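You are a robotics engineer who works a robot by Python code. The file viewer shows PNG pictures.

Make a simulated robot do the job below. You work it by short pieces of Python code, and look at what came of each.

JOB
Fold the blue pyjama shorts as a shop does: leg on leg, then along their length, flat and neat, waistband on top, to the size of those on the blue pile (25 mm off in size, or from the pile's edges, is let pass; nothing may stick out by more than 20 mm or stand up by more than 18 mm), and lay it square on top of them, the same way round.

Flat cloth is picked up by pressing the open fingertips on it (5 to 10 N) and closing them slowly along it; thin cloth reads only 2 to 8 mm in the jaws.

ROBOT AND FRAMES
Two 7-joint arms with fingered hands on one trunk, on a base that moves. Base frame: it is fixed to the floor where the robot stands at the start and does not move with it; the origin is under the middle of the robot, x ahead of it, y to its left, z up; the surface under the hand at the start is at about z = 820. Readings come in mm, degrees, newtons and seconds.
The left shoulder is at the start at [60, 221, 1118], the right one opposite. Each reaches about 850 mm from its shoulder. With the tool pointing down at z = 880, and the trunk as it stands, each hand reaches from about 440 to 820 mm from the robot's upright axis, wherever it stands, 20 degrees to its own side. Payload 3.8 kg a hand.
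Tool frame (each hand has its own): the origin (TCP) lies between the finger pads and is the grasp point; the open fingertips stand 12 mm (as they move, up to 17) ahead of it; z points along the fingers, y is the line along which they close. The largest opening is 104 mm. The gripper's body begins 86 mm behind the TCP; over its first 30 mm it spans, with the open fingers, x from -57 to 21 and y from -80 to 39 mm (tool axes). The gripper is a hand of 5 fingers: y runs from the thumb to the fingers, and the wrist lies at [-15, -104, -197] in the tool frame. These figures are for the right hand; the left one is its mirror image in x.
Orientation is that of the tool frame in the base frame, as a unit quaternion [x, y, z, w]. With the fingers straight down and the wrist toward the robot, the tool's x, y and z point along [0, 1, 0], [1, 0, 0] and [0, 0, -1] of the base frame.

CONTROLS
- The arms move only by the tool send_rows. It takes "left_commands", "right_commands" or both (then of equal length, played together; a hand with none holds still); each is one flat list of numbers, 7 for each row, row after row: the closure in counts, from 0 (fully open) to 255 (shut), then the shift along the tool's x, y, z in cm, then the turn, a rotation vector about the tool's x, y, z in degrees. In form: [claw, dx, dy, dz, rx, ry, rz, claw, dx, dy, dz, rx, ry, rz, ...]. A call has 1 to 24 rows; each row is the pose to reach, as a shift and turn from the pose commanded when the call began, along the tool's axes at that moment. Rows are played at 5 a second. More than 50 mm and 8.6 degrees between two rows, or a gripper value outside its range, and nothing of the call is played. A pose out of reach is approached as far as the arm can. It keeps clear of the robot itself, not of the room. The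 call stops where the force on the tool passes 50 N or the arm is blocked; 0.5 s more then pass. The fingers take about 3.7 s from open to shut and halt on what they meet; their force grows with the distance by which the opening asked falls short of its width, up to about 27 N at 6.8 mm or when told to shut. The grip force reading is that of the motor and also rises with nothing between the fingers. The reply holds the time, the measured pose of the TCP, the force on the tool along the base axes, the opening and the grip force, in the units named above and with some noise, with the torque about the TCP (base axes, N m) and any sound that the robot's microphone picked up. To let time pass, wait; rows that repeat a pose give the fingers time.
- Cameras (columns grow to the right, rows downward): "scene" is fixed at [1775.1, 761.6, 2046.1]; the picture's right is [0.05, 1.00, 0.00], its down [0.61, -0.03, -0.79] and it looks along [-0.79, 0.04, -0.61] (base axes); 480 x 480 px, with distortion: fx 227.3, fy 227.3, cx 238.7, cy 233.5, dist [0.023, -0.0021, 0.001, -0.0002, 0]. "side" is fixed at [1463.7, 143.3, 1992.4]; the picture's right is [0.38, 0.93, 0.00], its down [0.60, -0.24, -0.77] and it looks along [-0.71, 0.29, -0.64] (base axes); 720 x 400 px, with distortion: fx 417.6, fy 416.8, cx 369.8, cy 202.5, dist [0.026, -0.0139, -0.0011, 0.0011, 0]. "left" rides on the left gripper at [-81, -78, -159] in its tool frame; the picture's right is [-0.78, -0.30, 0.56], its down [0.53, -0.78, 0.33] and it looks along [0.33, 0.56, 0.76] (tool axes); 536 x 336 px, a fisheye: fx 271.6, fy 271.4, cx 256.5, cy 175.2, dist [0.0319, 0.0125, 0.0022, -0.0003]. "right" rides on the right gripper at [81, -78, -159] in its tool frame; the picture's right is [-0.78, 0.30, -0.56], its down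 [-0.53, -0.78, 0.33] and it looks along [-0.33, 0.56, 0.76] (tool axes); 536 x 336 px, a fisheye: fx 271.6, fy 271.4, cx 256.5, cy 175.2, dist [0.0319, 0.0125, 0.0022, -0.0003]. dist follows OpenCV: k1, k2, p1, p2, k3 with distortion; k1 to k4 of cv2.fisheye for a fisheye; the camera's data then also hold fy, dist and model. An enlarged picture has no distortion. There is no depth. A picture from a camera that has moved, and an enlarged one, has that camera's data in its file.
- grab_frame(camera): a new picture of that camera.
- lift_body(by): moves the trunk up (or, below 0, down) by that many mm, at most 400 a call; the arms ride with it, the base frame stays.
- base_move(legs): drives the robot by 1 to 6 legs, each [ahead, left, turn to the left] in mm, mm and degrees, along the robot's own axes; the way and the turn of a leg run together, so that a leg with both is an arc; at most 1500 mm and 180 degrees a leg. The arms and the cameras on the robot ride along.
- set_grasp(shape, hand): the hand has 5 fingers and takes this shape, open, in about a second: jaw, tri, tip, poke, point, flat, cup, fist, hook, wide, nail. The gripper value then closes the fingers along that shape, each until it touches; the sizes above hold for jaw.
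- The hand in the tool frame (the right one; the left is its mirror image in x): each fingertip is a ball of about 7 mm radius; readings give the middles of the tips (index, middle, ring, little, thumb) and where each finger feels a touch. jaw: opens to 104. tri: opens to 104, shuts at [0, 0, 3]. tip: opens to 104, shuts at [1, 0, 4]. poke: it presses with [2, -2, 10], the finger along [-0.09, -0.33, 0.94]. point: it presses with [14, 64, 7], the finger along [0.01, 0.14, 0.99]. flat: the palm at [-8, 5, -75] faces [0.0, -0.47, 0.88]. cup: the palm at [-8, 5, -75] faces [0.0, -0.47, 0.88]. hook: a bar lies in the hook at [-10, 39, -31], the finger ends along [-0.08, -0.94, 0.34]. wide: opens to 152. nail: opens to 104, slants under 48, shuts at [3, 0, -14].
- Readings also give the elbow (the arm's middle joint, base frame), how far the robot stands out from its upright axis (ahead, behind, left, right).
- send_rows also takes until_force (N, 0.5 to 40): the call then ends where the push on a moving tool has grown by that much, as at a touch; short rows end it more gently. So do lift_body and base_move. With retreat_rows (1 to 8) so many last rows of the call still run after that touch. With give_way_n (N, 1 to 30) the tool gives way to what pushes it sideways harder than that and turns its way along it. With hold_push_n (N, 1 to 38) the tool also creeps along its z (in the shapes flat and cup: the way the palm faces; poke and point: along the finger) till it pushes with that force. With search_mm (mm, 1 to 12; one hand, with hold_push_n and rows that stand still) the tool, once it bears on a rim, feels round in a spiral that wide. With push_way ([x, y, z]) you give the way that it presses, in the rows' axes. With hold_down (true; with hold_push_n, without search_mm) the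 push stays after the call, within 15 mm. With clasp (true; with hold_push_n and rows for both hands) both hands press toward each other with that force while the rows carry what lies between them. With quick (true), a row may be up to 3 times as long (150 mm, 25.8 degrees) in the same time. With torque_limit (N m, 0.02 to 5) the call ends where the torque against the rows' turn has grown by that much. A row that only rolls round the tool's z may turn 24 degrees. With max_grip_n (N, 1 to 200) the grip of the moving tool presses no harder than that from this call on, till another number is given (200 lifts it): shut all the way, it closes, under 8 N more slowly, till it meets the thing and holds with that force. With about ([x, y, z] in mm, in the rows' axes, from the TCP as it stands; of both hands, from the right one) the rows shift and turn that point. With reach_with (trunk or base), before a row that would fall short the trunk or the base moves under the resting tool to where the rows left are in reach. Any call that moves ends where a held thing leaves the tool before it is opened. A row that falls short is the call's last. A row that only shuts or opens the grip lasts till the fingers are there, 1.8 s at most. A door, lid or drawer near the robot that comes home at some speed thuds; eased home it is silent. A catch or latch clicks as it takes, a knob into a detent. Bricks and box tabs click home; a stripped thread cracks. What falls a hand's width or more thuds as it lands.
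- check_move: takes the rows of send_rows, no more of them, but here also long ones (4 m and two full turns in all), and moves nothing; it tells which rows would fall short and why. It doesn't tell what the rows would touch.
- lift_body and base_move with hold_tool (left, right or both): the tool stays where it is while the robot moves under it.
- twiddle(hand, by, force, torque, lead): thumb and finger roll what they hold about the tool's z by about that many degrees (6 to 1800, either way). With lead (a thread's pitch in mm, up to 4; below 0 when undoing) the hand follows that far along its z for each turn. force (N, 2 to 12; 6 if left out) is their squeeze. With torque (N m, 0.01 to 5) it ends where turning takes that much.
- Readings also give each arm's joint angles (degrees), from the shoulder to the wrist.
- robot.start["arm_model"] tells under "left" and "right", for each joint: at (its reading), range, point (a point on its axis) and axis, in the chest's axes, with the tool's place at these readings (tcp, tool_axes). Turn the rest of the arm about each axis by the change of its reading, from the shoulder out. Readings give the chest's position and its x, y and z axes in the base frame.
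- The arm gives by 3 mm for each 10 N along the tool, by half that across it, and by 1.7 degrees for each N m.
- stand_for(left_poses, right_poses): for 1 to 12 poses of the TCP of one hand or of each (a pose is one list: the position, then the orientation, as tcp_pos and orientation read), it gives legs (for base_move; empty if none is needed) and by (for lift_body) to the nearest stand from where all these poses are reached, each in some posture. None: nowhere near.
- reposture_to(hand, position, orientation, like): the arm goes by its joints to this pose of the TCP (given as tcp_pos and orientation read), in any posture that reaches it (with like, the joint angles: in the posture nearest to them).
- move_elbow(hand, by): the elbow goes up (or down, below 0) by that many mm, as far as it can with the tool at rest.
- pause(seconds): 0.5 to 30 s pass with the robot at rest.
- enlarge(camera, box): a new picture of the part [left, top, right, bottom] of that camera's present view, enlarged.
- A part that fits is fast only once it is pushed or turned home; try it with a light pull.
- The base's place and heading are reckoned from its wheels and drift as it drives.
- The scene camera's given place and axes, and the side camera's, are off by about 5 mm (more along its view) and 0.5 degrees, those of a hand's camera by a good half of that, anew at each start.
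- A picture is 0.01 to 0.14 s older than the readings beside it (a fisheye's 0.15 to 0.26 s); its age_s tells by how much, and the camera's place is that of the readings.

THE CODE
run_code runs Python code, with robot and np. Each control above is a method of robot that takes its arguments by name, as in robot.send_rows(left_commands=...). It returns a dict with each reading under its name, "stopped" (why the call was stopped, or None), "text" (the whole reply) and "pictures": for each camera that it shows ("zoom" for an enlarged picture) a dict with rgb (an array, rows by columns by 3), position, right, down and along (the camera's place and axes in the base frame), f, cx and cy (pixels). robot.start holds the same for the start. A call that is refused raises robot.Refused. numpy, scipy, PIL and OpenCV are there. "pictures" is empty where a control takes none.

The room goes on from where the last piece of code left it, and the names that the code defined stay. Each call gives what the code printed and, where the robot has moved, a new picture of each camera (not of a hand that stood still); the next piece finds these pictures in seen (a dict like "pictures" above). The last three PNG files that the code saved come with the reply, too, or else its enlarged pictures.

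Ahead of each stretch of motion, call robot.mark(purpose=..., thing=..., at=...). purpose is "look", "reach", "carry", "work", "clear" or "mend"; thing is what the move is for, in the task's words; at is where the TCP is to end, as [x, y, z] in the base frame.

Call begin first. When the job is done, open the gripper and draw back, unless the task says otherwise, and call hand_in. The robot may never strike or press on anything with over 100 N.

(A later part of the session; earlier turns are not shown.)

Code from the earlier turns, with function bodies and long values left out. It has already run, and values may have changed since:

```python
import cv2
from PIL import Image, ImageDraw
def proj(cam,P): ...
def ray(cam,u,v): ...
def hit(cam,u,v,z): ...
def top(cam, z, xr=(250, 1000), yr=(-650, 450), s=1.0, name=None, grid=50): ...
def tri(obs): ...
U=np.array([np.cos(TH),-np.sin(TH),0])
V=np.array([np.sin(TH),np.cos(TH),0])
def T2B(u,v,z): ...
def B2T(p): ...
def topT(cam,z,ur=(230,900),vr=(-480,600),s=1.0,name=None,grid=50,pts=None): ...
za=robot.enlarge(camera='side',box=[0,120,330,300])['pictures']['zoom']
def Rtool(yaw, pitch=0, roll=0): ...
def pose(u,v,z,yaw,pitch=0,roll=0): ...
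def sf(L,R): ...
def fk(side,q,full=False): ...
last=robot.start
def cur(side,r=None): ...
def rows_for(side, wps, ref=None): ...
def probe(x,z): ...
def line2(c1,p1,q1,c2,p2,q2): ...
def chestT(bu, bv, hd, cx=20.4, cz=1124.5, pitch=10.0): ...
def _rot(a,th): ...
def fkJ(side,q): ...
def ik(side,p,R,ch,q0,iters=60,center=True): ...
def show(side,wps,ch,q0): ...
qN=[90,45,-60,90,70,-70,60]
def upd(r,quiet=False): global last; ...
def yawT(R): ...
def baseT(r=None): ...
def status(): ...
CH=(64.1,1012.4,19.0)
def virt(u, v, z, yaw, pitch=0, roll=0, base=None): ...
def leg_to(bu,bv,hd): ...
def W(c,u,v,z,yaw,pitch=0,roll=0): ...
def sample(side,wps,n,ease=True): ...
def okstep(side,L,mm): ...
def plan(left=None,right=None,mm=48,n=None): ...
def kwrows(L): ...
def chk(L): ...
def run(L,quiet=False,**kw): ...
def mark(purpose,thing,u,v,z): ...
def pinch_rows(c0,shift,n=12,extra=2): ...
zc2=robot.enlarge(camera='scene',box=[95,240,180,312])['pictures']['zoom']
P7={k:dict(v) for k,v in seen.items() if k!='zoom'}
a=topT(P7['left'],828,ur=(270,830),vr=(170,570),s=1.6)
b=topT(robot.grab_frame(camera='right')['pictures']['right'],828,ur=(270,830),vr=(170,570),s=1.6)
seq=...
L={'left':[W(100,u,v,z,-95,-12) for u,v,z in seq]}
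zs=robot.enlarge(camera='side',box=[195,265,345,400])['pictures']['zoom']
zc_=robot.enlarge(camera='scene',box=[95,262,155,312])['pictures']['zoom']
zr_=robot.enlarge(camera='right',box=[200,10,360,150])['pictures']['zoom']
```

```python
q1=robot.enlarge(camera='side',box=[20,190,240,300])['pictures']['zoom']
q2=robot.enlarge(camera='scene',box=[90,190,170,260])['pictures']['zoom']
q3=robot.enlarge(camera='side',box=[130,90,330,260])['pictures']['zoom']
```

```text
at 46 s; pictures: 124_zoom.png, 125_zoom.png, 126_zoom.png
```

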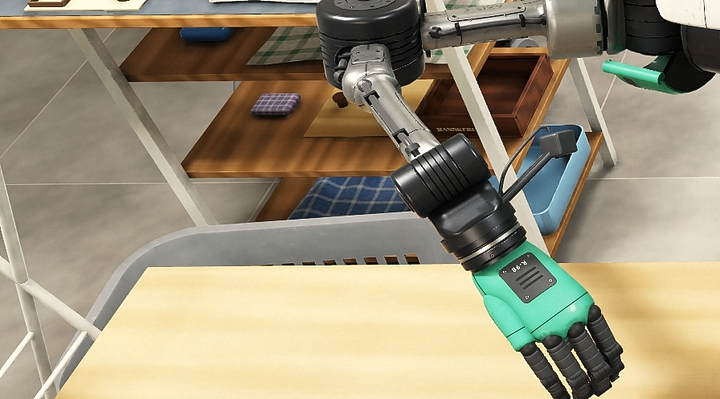

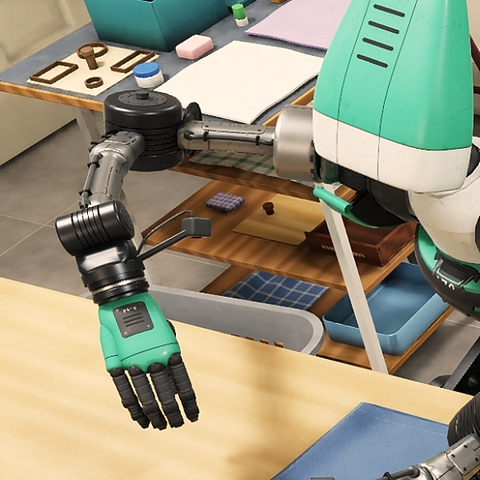

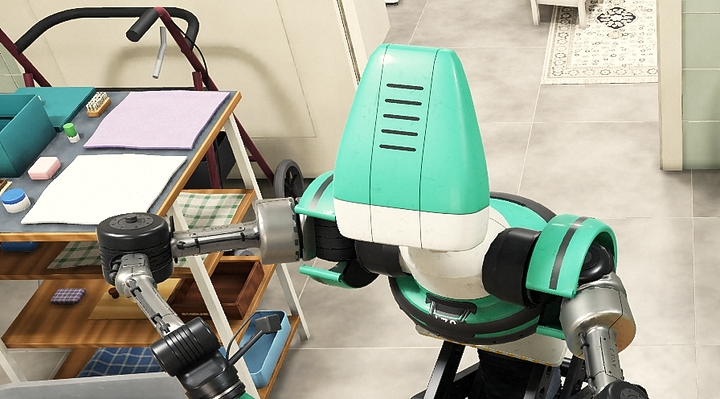

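```python
print('trolley rear-left foot',B2T(hit(q1,610,165,0)),'walker wheel',B2T(hit(q3,292,205,0)))
print('trolley front-left leg',line2(q1,(447,50),(545,258),q2,(318,185),(380,370)))
print('basket left rim', [ (z,np.round(B2T(hit(q2,322,330,z))[:2]).tolist(), np.round(B2T(hit(za,361,302,z))[:2]).tolist()) for z in (200,250,300,350,400)])
print('slot', B2T(tri([(q1,412,257),(q2,279,343)])[0]))
ch=chestT(0,335,1.5,*CH)
show('left',[(761,406,832,-20,0,-5),(650,406,980,-20,10,-5)],ch,last['left_joint angles']); show('right',[(761,262,832,20,0,5),(650,262,980,20,10,5)],ch,last['right_joint angles'])
for bu in (-170,-200,-230):
    ch=chestT(bu,335,1.5,*CH); print(bu)
    show('left',[(450,406,1000,-20,10,-5),(293,406,845,-20,0,-5),(293,406,845,-20,20,-5),(220,406,850,-20,-10,-5)],ch,qN); show('right',[(450,262,1000,20,10,5),(293,262,845,20,0,5),(293,262,845,20,20,5),(220,262,850,20,-10,5)],ch,qN)
```

```text
trolley rear-left foot [-727.82806013 -415.24047546    0.        ] walker wheel [-1.37779226e+03 -6.45204066e+02 -2.27373675e-13]
trolley front-left leg [array([-432., -456.,  553.]), array([-431., -438.,   50.])]
basket left rim [(200, [-392.0, -523.0], [-344.0, -485.0]), (250, [-344.0, -472.0], [-298.0, -453.0]), (300, [-296.0, -421.0], [-252.0, -420.0]), (350, [-248.0, -370.0], [-206.0, -388.0]), (400, [-201.0, -319.0], [-160.0, -356.0])]
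slot [-341.77675623 -607.10547593  169.2       ]
l (761, 406, 832, -20, 0, -5) err 0 [97, 13, -56, 51, 58, -68, 11] elb [382, 606, 954] wr [674, 472, 1027]
l (650, 406, 980, -20, 10, -5) err 0 [107, 35, -62, 93, 67, -76, 35] elb [347, 710, 1004] wr [532, 483, 1154]
r (761, 262, 832, 20, 0, 5) err 0 [108, 24, -84, 57, 80, -58, 18] elb [389, 33, 1000] wr [674, 196, 1027]
r (650, 262, 980, 20, 10, 5) err 0 [117, 43, -74, 97, 74, -69, 39] elb [341, -57, 1038] wr [532, 185, 1154]
-170
l (450, 406, 1000, -20, 10, -5) err 0 [114, 39, -68, 99, 73, -75, 40] elb [163, 728, 1034] wr [332, 483, 1174]
l (293, 406, 845, -20, 0, -5) err 0 [106, 55, -79, 135, 65, -75, 62] elb [113, 785, 995] wr [206, 472, 1040]
l (293, 406, 845, -20, 20, -5) err 51 [95, 64, -78, 142, 35, -65, 72] elb [69, 813, 968] wr [180, 504, 990]
l (220, 406, 850, -20, -10, -5) err 0 [115, 54, -83, 141, 79, -80, 69] elb [114, 783, 1025] wr [166, 460, 1060]
r (450, 262, 1000, 20, 10, 5) err 0 [114, 44, -67, 102, 73, -76, 41] elb [168, -62, 1031] wr [332, 185, 1174]
r (293, 262, 845, 20, 0, 5) err 0 [105, 60, -77, 137, 65, -75, 63] elb [115, -117, 994] wr [206, 196, 1040]
r (293, 262, 845, 20, 20, 5) err 79 [93, 71, -77, 142, 36, -64, 72] elb [63, -147, 973] wr [194, 154, 989]
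r (220, 262, 850, 20, -10, 5) err 9 [114, 59, -81, 142, 79, -81, 69] elb [117, -115, 1020] wr [173, 207, 1062]
-200
l (450, 406, 1000, -20, 10, -5) err 0 [114, 35, -67, 91, 72, -74, 36] elb [144, 712, 1031] wr [332, 483, 1174]
l (293, 406, 845, -20, 0, -5) err 0 [104, 52, -78, 128, 65, -74, 58] elb [92, 777, 990] wr [206, 472, 1040]
l (293, 406, 845, -20, 20, -5) err 0 [94, 61, -77, 142, 37, -63, 68] elb [51, 805, 963] wr [149, 493, 993]
l (220, 406, 850, -20, -10, -5) err 0 [114, 53, -82, 135, 78, -79, 65] elb [90, 778, 1021] wr [166, 460, 1060]
r (450, 262, 1000, 20, 10, 5) err 0 [113, 41, -67, 95, 72, -74, 36] elb [149, -47, 1029] wr [332, 185, 1174]
r (293, 262, 845, 20, 0, 5) err 0 [104, 58, -77, 131, 65, -74, 59] elb [94, -110, 989] wr [206, 196, 1040]
r (293, 262, 845, 20, 20, 5) err 21 [93, 67, -76, 142, 37, -63, 69] elb [50, -138, 968] wr [162, 171, 992]
r (220, 262, 850, 20, -10, 5) err 0 [113, 58, -81, 138, 79, -80, 65] elb [93, -110, 1017] wr [166, 208, 1060]
-230
l (450, 406, 1000, -20, 10, -5) err 0 [113, 31, -66, 83, 71, -73, 31] elb [125, 694, 1030] wr [332, 483, 1174]
l (293, 406, 845, -20, 0, -5) err 0 [103, 49, -77, 122, 65, -73, 54] elb [72, 767, 985] wr [206, 472, 1040]
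l (293, 406, 845, -20, 20, -5) err 0 [93, 59, -75, 136, 38, -61, 65] elb [31, 798, 959] wr [149, 493, 993]
l (220, 406, 850, -20, -10, -5) err 0 [113, 51, -82, 129, 78, -79, 60] elb [68, 771, 1017] wr [166, 460, 1060]
r (450, 262, 1000, 20, 10, 5) err 0 [113, 37, -66, 87, 71, -73, 32] elb [130, -30, 1028] wr [332, 185, 1174]
r (293, 262, 845, 20, 0, 5) err 0 [102, 55, -76, 125, 66, -73, 55] elb [74, -101, 985] wr [206, 196, 1040]
r (293, 262, 845, 20, 20, 5) err 0 [92, 64, -74, 138, 38, -60, 66] elb [31, -131, 963] wr [149, 175, 993]
r (220, 262, 850, 20, -10, 5) err 0 [112, 56, -81, 132, 78, -80, 61] elb [71, -104, 1013] wr [166, 208, 1060]
at 46 s; pictures: none, as the robot has not moved
```

```python
mark('reach','blue pyjama shorts, waistband',761,406,872)
L=plan(left=[W(136,755,408,875,-20,0,-5)],right=[W(136,670,235,890,20,0,5)])
if chk(L):
    run(L)
    upd(robot.base_move(legs=[leg_to(0,335,2.0)],hold_tool='both'))
    L=plan(right=[W(136,755,260,872,20,0,5)],mm=35)
    if chk(L): run(L)
```

```text
11 rows: every row is in reach
t 49.3 stopped None base [ -0.7 342.6 -16.9] chest [176.8, 279.3, 1011.1] pitch 19.2
  left [754.9 408.  874.6] yaw -20.0 zT [-0.03 -0.08 -1.  ] w 48.1 g 0.1 F [0.0, 0.2, -0.2] q [85, 43, -40, 80, 56, -81, 20] elb [422.0, 642.0, 928.0]
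  right [670.2 234.9 890.2] yaw 20.2 zT [-0.03  0.08 -1.  ] w 47.4 g 0.0 F [-0.1, -0.1, -0.2] q [125, 10, -99, 64, 100, -54, 20] elb [300.0, -0.0, 1072.0]
t 52.6 stopped None base [-3.000e-01  3.382e+02  1.800e+00] chest [184.7, 290.5, 1012.6] pitch 19.1
  left [756.1 401.  874.6] yaw -20.7 zT [-0.03 -0.08 -1.  ] w 48.1 g 0.0 F [0.4, -0.1, -0.4] q [98, 10, -49, 52, 54, -75, 10] elb [386.0, 597.0, 964.0]
  right [668.8 228.4 890. ] yaw 19.3 zT [-0.03  0.08 -1.  ] w 47.4 g 0.0 F [-0.1, -0.1, -0.3] q [131, 43, -106, 90, 90, -55, 34] elb [333.0, -54.0, 1079.0]
4 rows: every row is in reach
t 54.0 stopped None base [ -0.4 338.2   1.8] chest [184.4, 290.5, 1012.6] pitch 19.0
  left [755.8 401.  875.1] yaw -20.7 zT [-0.03 -0.08 -1.  ] w 48.1 g 0.0 F [0.2, 0.0, -0.2] q [98, 10, -49, 52, 54, -75, 10] elb [385.0, 597.0, 964.0]
  right [753.8 260.2 871.8] yaw 20.0 zT [-0.03  0.08 -1.  ] w 47.4 g 0.0 F [-0.1, 0.0, -0.1] q [122, 25, -100, 60, 96, -55, 19] elb [383.0, 28.0, 1054.0]
at 54 s; pictures: scene, right, left, side
```

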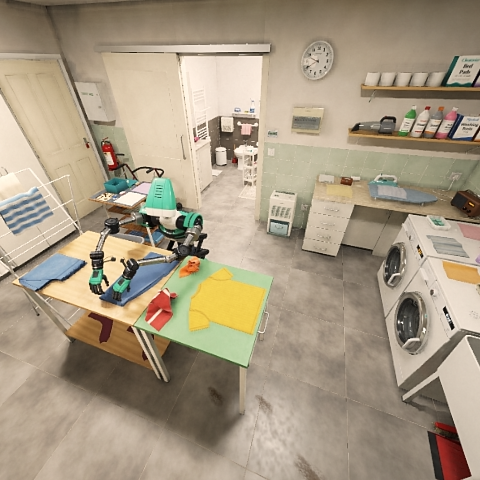

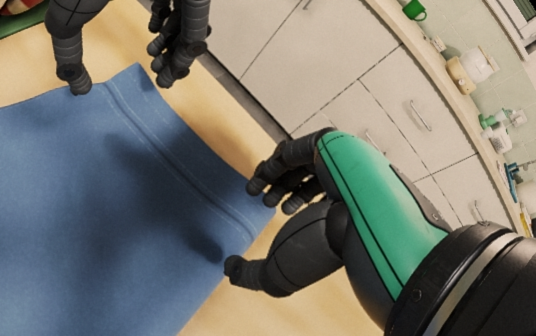

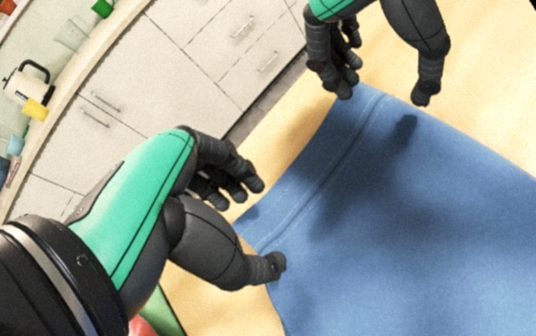

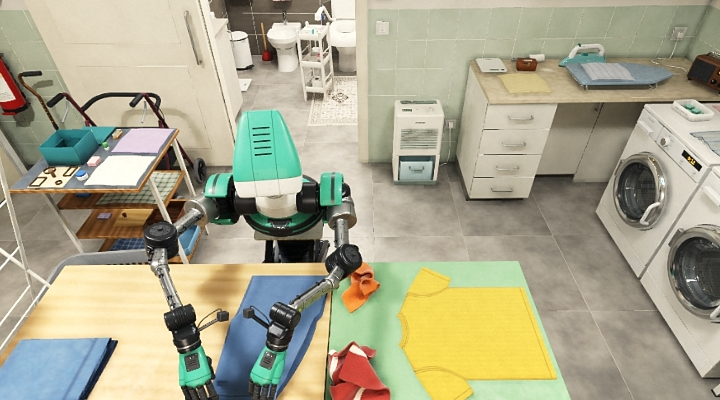

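```python
P8={k:dict(v) for k,v in seen.items() if k!='zoom'}
a=topT(P8['left'],825,ur=(640,900),vr=(190,500),s=2.2,grid=25); b=topT(P8['right'],825,ur=(640,900),vr=(190,500),s=2.2,grid=25)
Image.fromarray(np.hstack([a,b])).save('a.png')
print('side corner',B2T(tri([(P8['left'],231,223),(P8['right'],138,63)])[0]),tri([(P8['left'],231,223),(P8['right'],138,63)])[1])
print('centre corner',B2T(tri([(P8['left'],360,82),(P8['right'],277,211)])[0]))
zc_=robot.enlarge(camera='scene',box=[95,262,155,312])['pictures']['zoom']
Image.fromarray(zc_['rgb']).save('b.png')
```

```text
side corner [780.89664029 420.02600774 865.5       ] [1.1 1.1]
centre corner [804.64298971 242.68957356 832.7       ]
at 54 s; pictures: a.png, b.png
```

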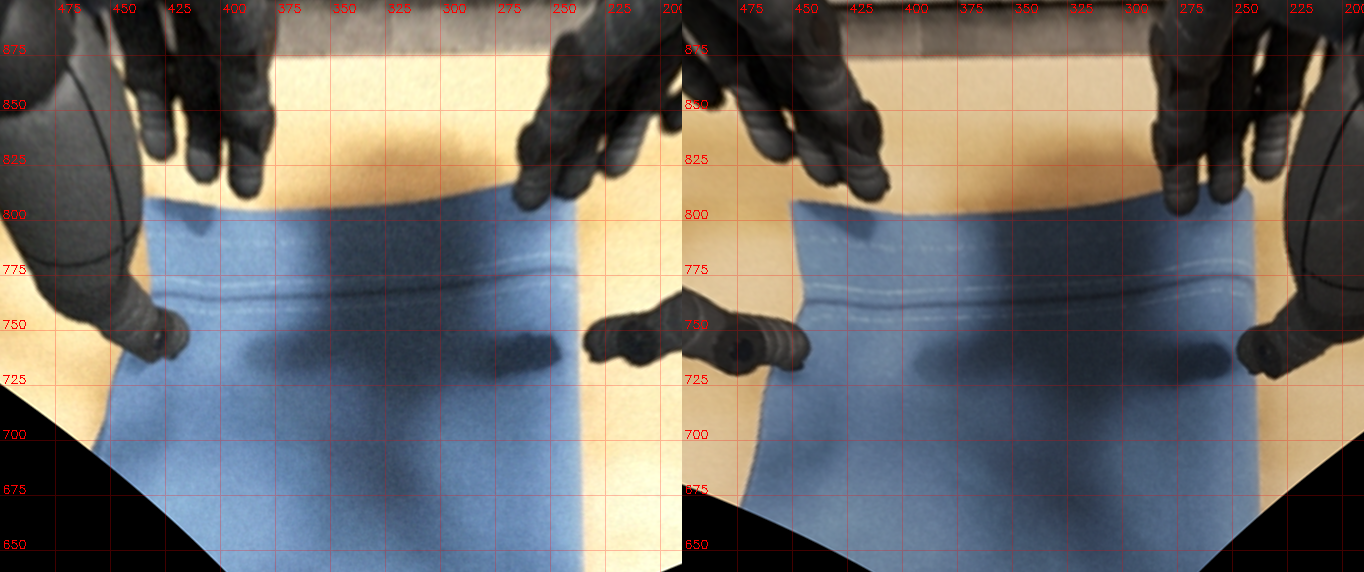

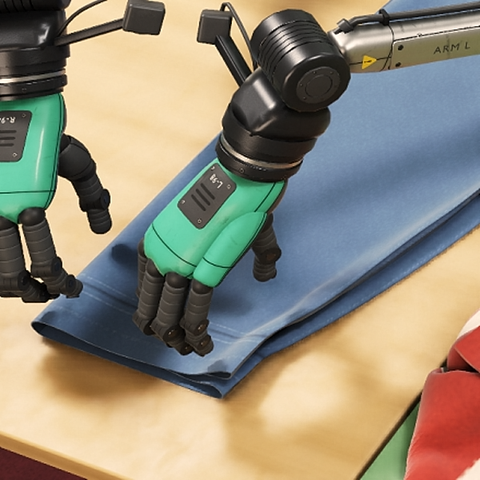

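```python
mark('reach','blue pyjama shorts, waistband',760,405,832)
L=plan(left=[W(136,761,405,850,-20,1.5,-4),W(136,761,405,838,-20,1.5,-4)],right=[W(136,758,267,850,20,1.5,4),W(136,758,267,839,20,1.5,4)],n=4)
if chk(L):
    run(L,quiet=True)
    r=upd(robot.send_rows(left_commands=[136.,0,0,0,0,0,0]*8,right_commands=[136.,0,0,0,0,0,0]*8,hold_push_n=7))
    print([l for l in r['text'].split('\n') if 'touch' in l or 'moment' in l or 'fingertips' in l])
zz=robot.enlarge(camera='left',box=[170,130,340,310]); zz=robot.enlarge(camera='right',box=[160,130,340,310])
```

```text
4 rows: every row is in reach
t 57.5 stopped None base [-3.000e-01  3.382e+02  1.800e+00] chest [183.1, 291.3, 1013.3] pitch 18.9
  left [760.2 404.1 830.4] yaw -20.2 zT [ 0.   -0.08 -1.  ] w 48.7 g 0.1 F [1.7, 0.5, 6.9] q [93, 12, -50, 54, 51, -69, 10] elb [380.0, 604.0, 937.0]
  right [758.8 267.7 837.1] yaw 19.9 zT [-0.    0.08 -1.  ] w 48.3 g 0.0 F [0.4, -0.9, 5.9] q [119, 24, -103, 60, 93, -49, 21] elb [386.0, 32.0, 1042.0]
['left_moment: [0.07, 0.05, -0.03]', 'left_fingertips: [[-6.0, 31.3, 3.6], [11.1, 30.7, 4.1], [26.9, 31.1, -0.8], [41.7, 33.9, -12.6], [0.6, -31.7, 2.3]]', 'right_moment: [-0.01, 0.14, 0.02]', 'right_fingertips: [[6.4, 30.1, 3.7], [-12.0, 30.9, 3.7], [-27.7, 31.0, 0.2], [-43.0, 33.1, -12.0], [-0.3, -31.6, 2.7]]']
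at 57 s; pictures: scene, right, left, side, 137_zoom.png, 138_zoom.png
```

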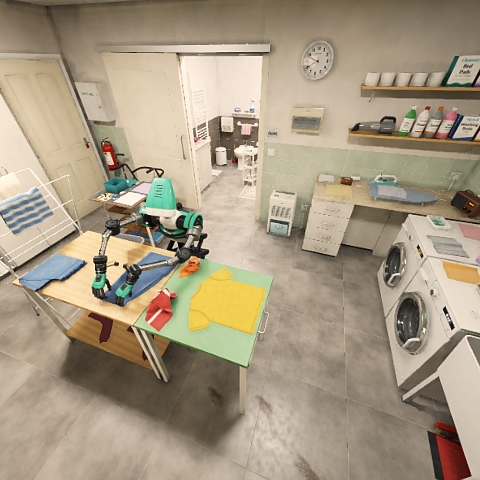

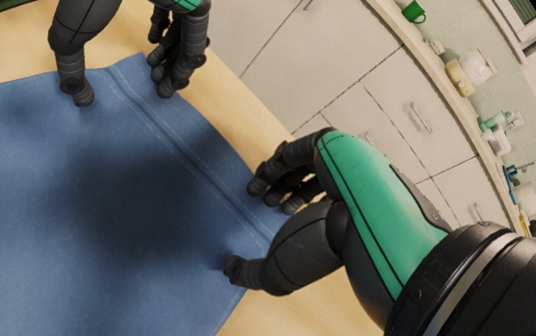

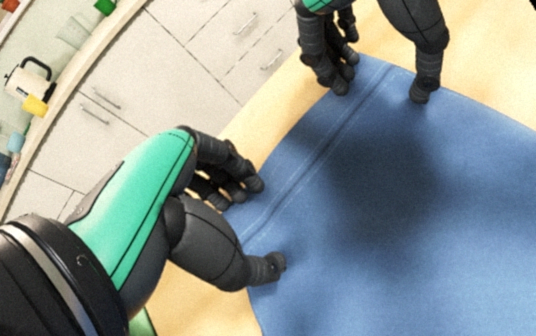

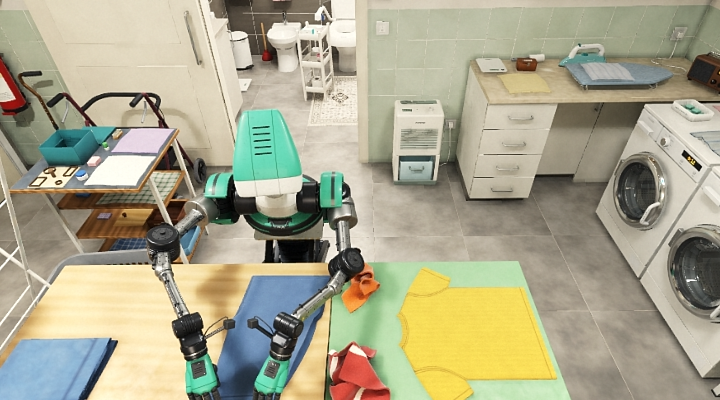

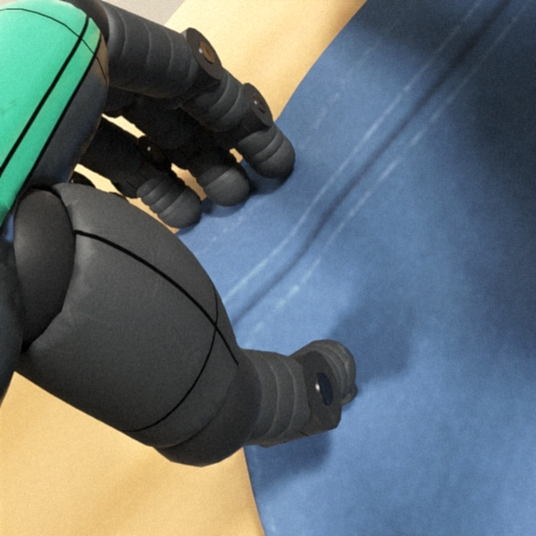

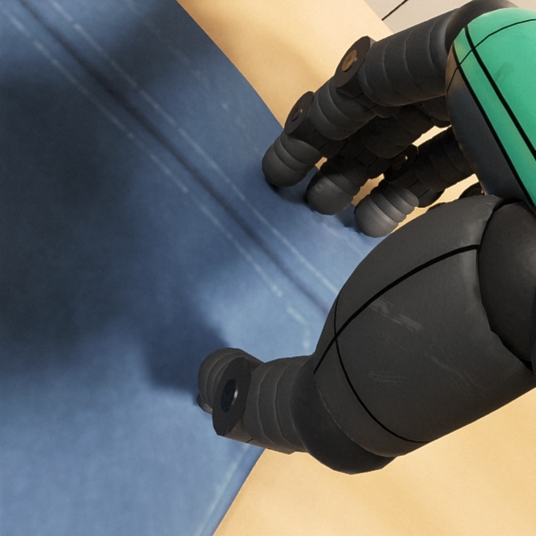

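```python
mark('work','blue pyjama shorts, pinch the waistband',735,404,831)
def pinchL(side,c0,du,dv,n=12,extra=2):
    p,R=cur(side); return [(round(c0+(255-c0)*min(1,i/n)),p+(du*U+dv*V)*min(1,i/n),R) for i in range(1,n+1+extra)]
r=run({'left':pinchL('left',136,-24,-1.5),'right':pinchL('right',136,-24,1.5)},hold_push_n=7)
print([l for l in r['text'].split('\n') if 'touch' in l or 'moment' in l or 'fingertips' in l])
zz=robot.enlarge(camera='left',box=[170,130,340,310]); zz=robot.enlarge(camera='right',box=[160,130,340,310]); zc_=robot.enlarge(camera='scene',box=[95,262,155,312])
```

```text
t 60.8 stopped None base [-3.000e-01  3.382e+02  1.800e+00] chest [182.9, 291.3, 1013.4] pitch 18.9
  left [736.5 400.6 830.2] yaw -20.3 zT [ 0.01 -0.08 -1.  ] w 8.9 g 27.1 F [1.6, -1.6, 7.8] q [89, 15, -49, 65, 50, -72, 15] elb [371.0, 623.0, 921.0]
  right [736.2 269.8 835.6] yaw 19.9 zT [ 0.01  0.08 -1.  ] w 8.2 g 27.4 F [2.3, -1.7, 8.5] q [121, 29, -105, 70, 89, -48, 28] elb [377.0, 10.0, 1048.0]
['left_moment: [-0.08, -0.08, -0.04]', 'left_fingertips: [[-8.5, 12.7, 4.3], [11.2, 13.1, 3.1], [28.0, 9.8, -0.2], [43.1, 10.1, -12.4], [-1.7, 1.1, -1.1]]', 'right_moment: [0.04, -0.13, -0.01]', 'right_fingertips: [[7.7, 12.8, 3.8], [-10.5, 10.3, 1.7], [-27.9, 7.5, -0.4], [-43.1, 10.6, -11.9], [1.4, 1.8, -1.5]]']
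at 61 s; pictures: scene, right, left, side, 141_zoom.png, 142_zoom.png, 143_zoom.png
```

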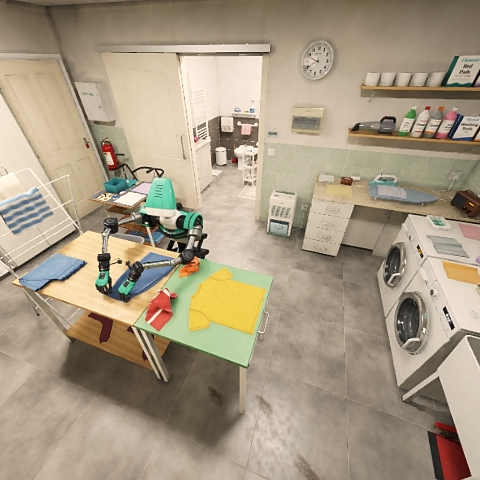

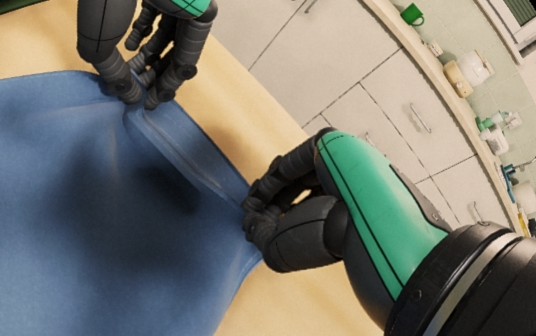

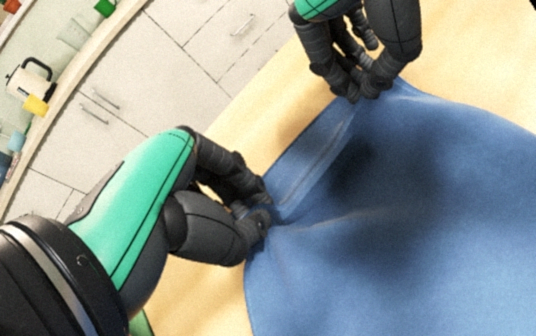

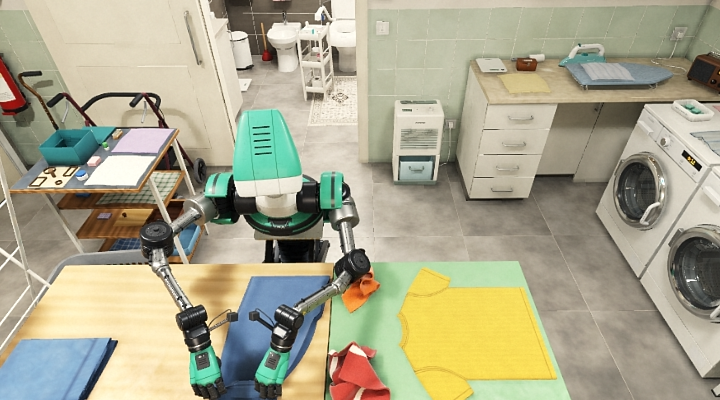

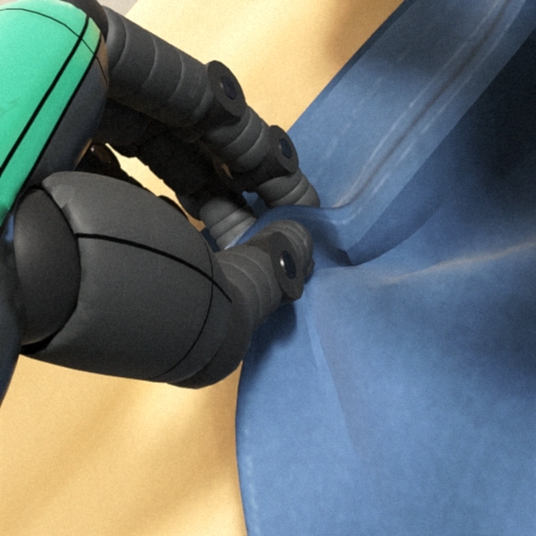

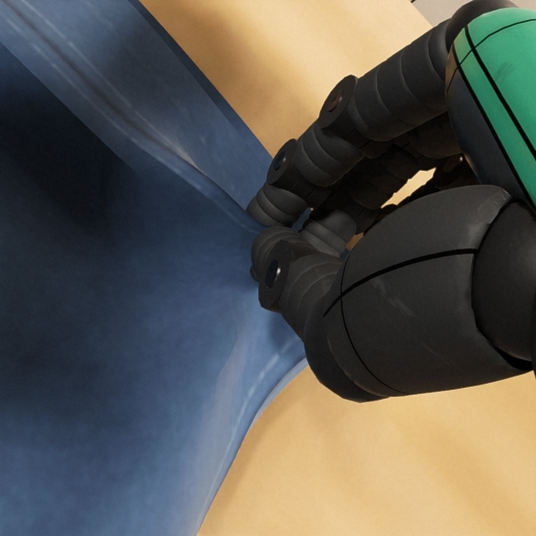

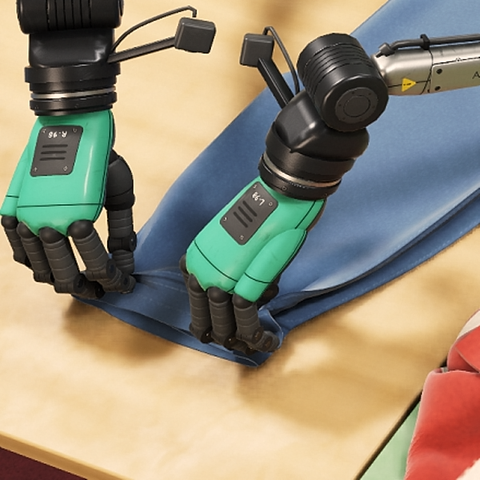

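```python
mark('work','blue pyjama shorts, fold along the length',715,403,900)
L=plan(left=[W(255,734,401,855,-20,1.5,-4),W(255,718,403,900,-20,1.5,-4)],right=[W(255,734,269,860,20,1.5,4),W(255,718,267,905,20,1.5,4)],mm=14)
if chk(L): run(L)
zz=robot.enlarge(camera='left',box=[170,60,420,320]); zz=robot.enlarge(camera='right',box=[100,60,350,320]); zc_=robot.enlarge(camera='scene',box=[95,255,155,312])
```

```text
6 rows: every row is in reach
t 62.6 stopped None base [-3.000e-01  3.382e+02  1.800e+00] chest [184.4, 290.8, 1013.2] pitch 19.0
  left [718.8 404.6 894.7] yaw -19.8 zT [-0.01 -0.07 -1.  ] w 6.8 g 27.6 F [0.2, -0.6, -0.7] q [94, 16, -47, 69, 51, -81, 18] elb [377.0, 628.0, 947.0]
  right [717.1 266.1 899.5] yaw 19.9 zT [-0.01  0.07 -1.  ] w 1.4 g 27.3 F [0.3, 0.5, -0.6] q [126, 31, -101, 74, 91, -56, 28] elb [367.0, -1.0, 1073.0]
at 63 s; pictures: scene, right, left, side, 147_zoom.png, 148_zoom.png, 149_zoom.png
```

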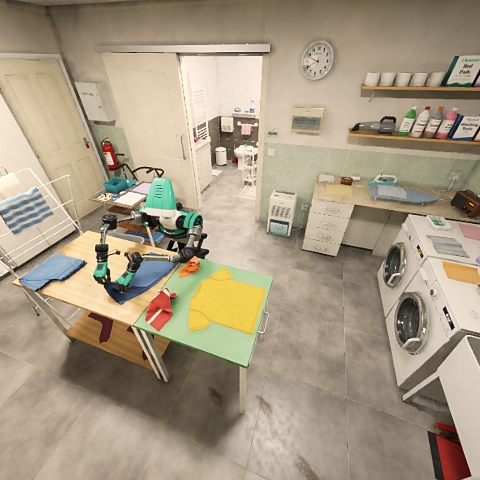

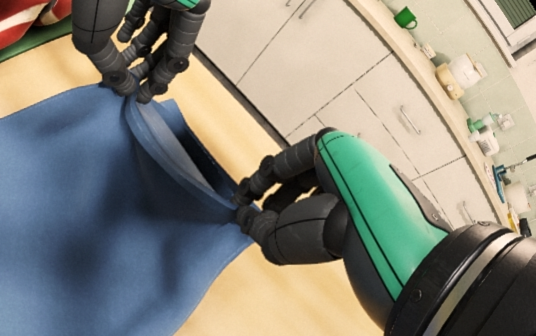

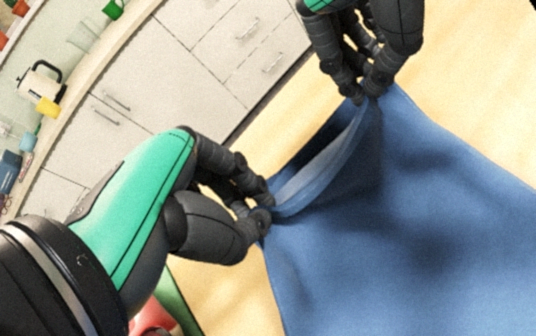

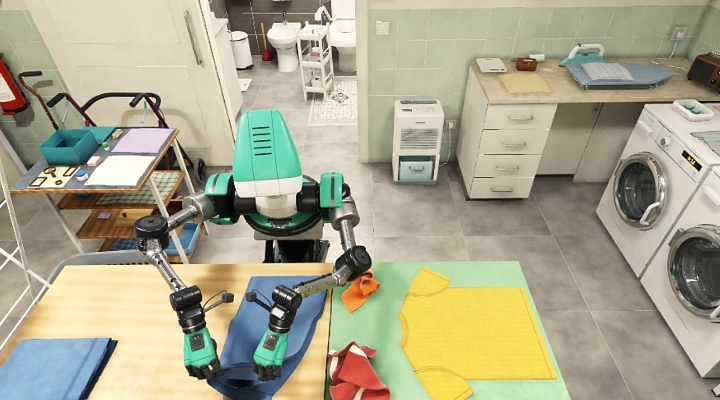

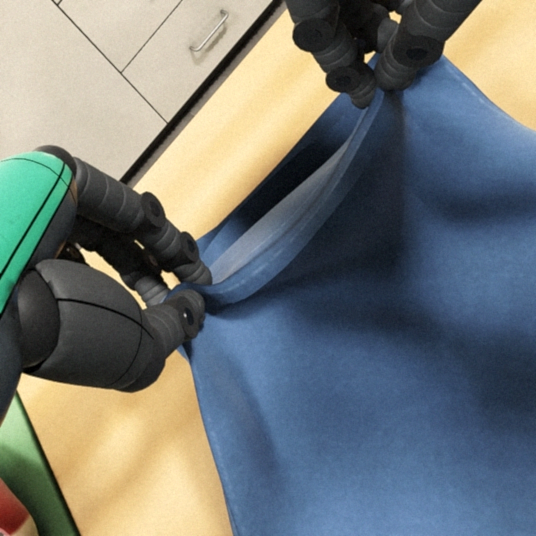

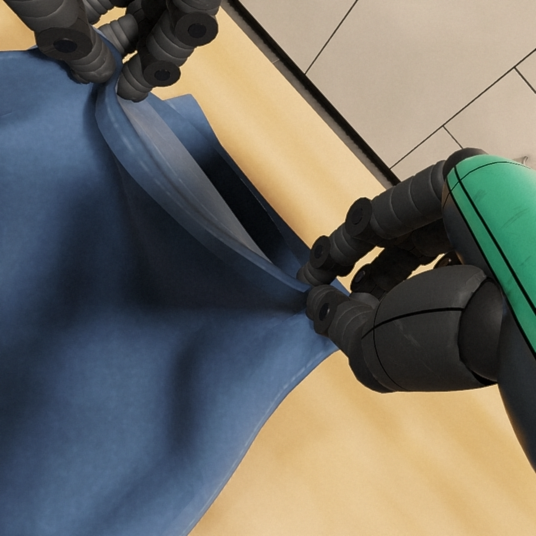

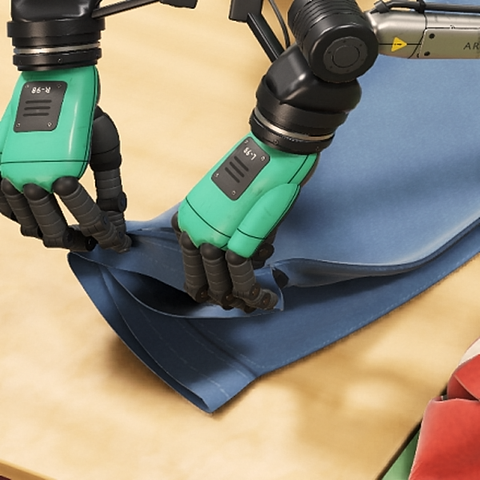

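```python
P9={k:dict(v) for k,v in seen.items() if k!='zoom'}
s1=robot.enlarge(camera='scene',box=[100,275,140,312])['pictures']['zoom']
s2=robot.enlarge(camera='side',box=[200,355,300,400])['pictures']['zoom']
s3=robot.enlarge(camera='right',box=[100,60,290,250])['pictures']['zoom']
```

```text
at 63 s; pictures: 151_zoom.png, 152_zoom.png, 153_zoom.png
```

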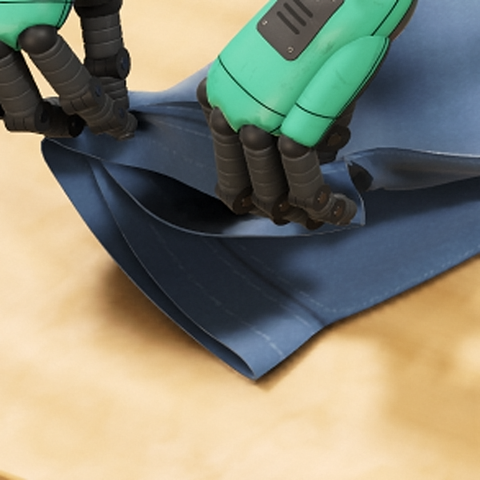

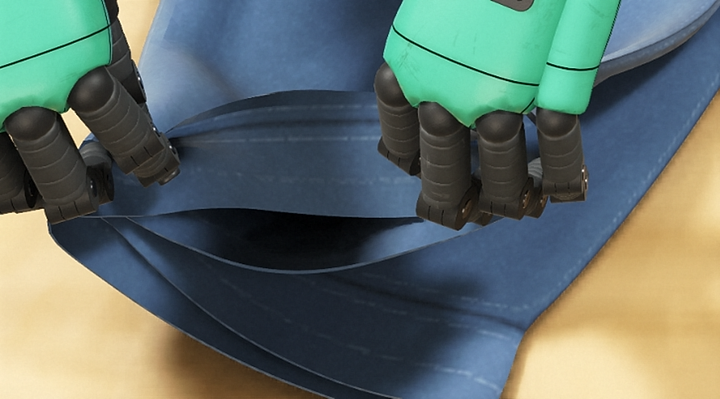

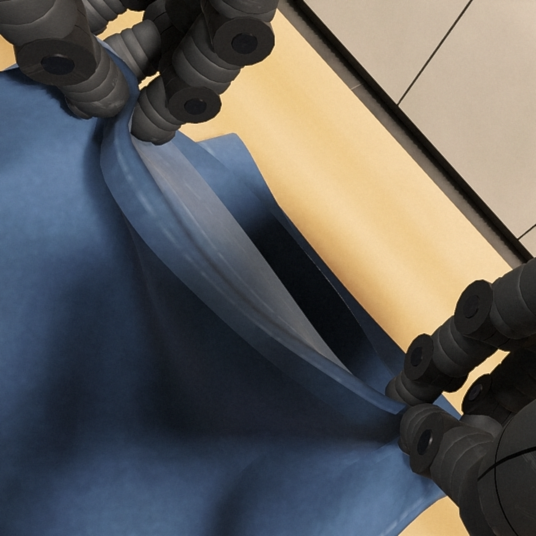

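```python
cA=B2T(hit(s3,237,134,826)); cB=B2T(hit(s1,256,378,826)); print('corner by right cam',cA,'by scene',cB)
def shifted(cam,d):
    c=dict(cam); c['position']=cam['position']+T2B(d[0],d[1],0); return c
s1r=shifted(s1,cA-cB)
poly=np.array([(238,134),(258,168),(275,200),(300,235),(330,275),(365,315),(400,355),(440,398),(462,418)],float)
pp=np.vstack([np.linspace(a,b,20) for a,b in zip(poly,poly[1:])])
for uv in [(230,360),(200,335),(165,308),(130,278),(100,242),(75,205),(43,142)]:
    best=min(((tri([(s1r,*uv),(s3,*p)])) for p in pp),key=lambda t:t[1].sum())
    print(uv,np.round(B2T(best[0]),1),best[1])
print(last['left_fingertips'],last['right_fingertips'])
```

```text
corner by right cam [796.45748336 409.16782846 826.        ] by scene [791.11306404 391.76260152 826.        ]
(230, 360) [791.7 388.4 825.7] [0. 0.]
(200, 335) [785.1 363.8 827.4] [0.1 0.1]
(165, 308) [779.4 338.2 831.7] [0.2 0.2]
(130, 278) [773.5 312.4 838.7] [0.1 0.1]
(100, 242) [765.5 290.  849.7] [0.1 0.1]
(75, 205) [757.  271.2 862.6] [0. 0.]
(43, 142) [743.3 259.5 891.8] [6.8 6.8]
[[-9.8, 11.9, 3.8], [10.5, 11.6, 3.6], [27.9, 7.5, 0.3], [42.9, 7.8, -12.0], [-1.7, 1.1, -1.1]] [[12.4, 13.2, 4.6], [-10.3, 5.5, 1.7], [-27.0, 3.4, 0.3], [-42.5, 5.8, -12.3], [5.7, 3.8, -0.5]]
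at 63 s; pictures: none, as the robot has not moved
```

```python
mark('mend','blue pyjama shorts, waistband (lower half missed)',745,404,836)
L=plan(left=[W(255,736,404,862,-16,0,-4),W(255,744,404,836,-10,0,-3)],right=[W(255,736,265,867,20,0,10),W(255,744,265,843,20,0,16)],mm=16)
if chk(L):
    run(L,quiet=True)
    seq=[(225,747,835),(195,751,835),(165,755,835),(140,759,836),(120,759,840),(100,756,843),(80,752,843),(68,748,842),(68,747,840)]
    L={'left':[W(c,u,404,z,-10,0,-3) for c,u,z in seq]}
    if chk(L): run(L)
s1=robot.enlarge(camera='scene',box=[95,262,155,312])['pictures']['zoom']
s2=robot.enlarge(camera='side',box=[195,265,345,400])['pictures']['zoom']
```

```text
5 rows: every row is in reach
9 rows: every row is in reach
t 66.5 stopped None base [-3.000e-01  3.382e+02  1.800e+00] chest [184.1, 290.8, 1013.0] pitch 19.0
  left [747.3 405.2 838.9] yaw -9.9 zT [-0.01 -0.05 -1.  ] w 78.9 g 0.8 F [0.2, -0.4, -0.1] q [92, 12, -50, 61, 43, -76, 25] elb [379.0, 605.0, 935.0]
  right [745.3 264.8 844.2] yaw 20.0 zT [-0.09  0.26 -0.96] w 1.4 g 27.0 F [0.5, -0.6, 3.2] q [115, 29, -96, 61, 102, -50, 17] elb [380.0, 10.0, 1027.0]
at 66 s; pictures: scene, right, left, side, 158_zoom.png, 159_zoom.png
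```

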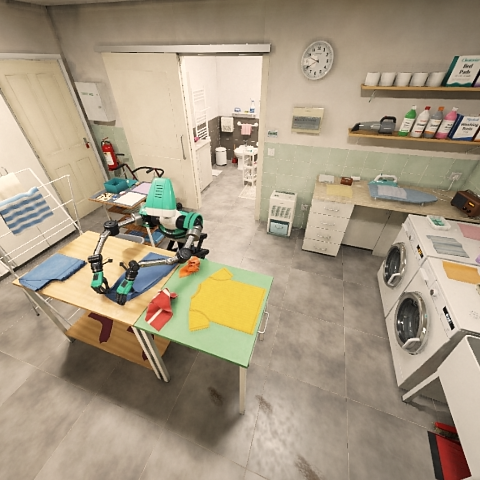

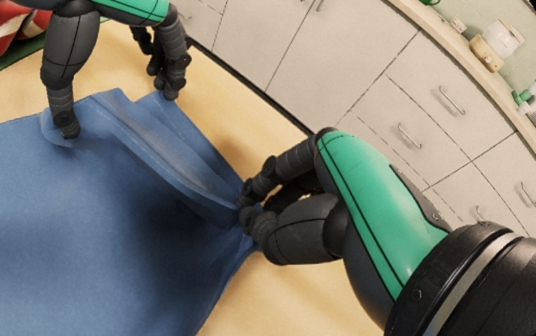

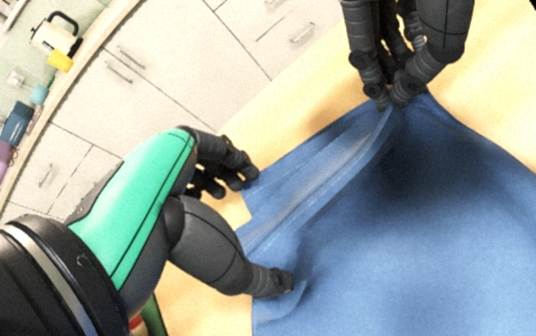

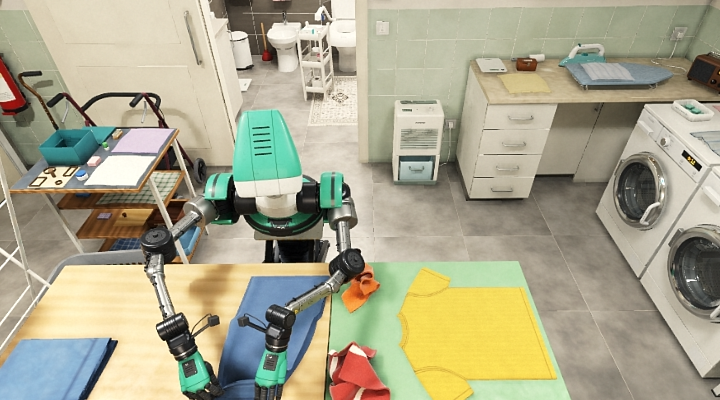

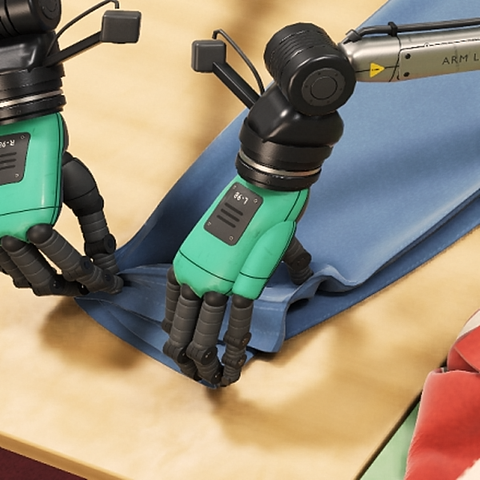

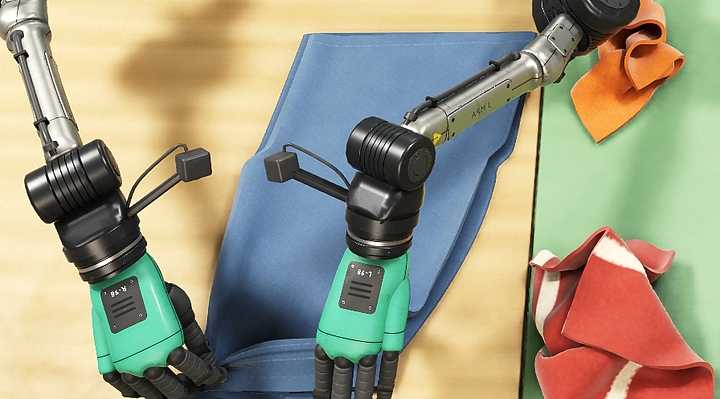

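```python
P10={k:dict(v) for k,v in seen.items() if k!='zoom'}
a=topT(P10['left'],828,ur=(600,860),vr=(190,500),s=2.2,grid=25); b=topT(P10['right'],828,ur=(600,860),vr=(190,500),s=2.2,grid=25)
Image.fromarray(np.hstack([a,b])).save('a.png')
t1=robot.enlarge(camera='right',box=[20,50,290,280])['pictures']['zoom']; t2=robot.enlarge(camera='left',box=[200,70,450,336])['pictures']['zoom']
Image.fromarray(np.hstack([t1['rgb'],t2['rgb']])).save('b.png')
a=topT(s2,828,ur=(270,830),vr=(170,570),s=1.6); b=topT(robot.enlarge(camera='scene',box=[95,240,180,312])['pictures']['zoom'],828,ur=(270,830),vr=(170,570),s=1.6)
Image.fromarray(np.hstack([a,b])).save('c.png')
```

```text
at 66 s; pictures: a.png, b.png, c.png
```

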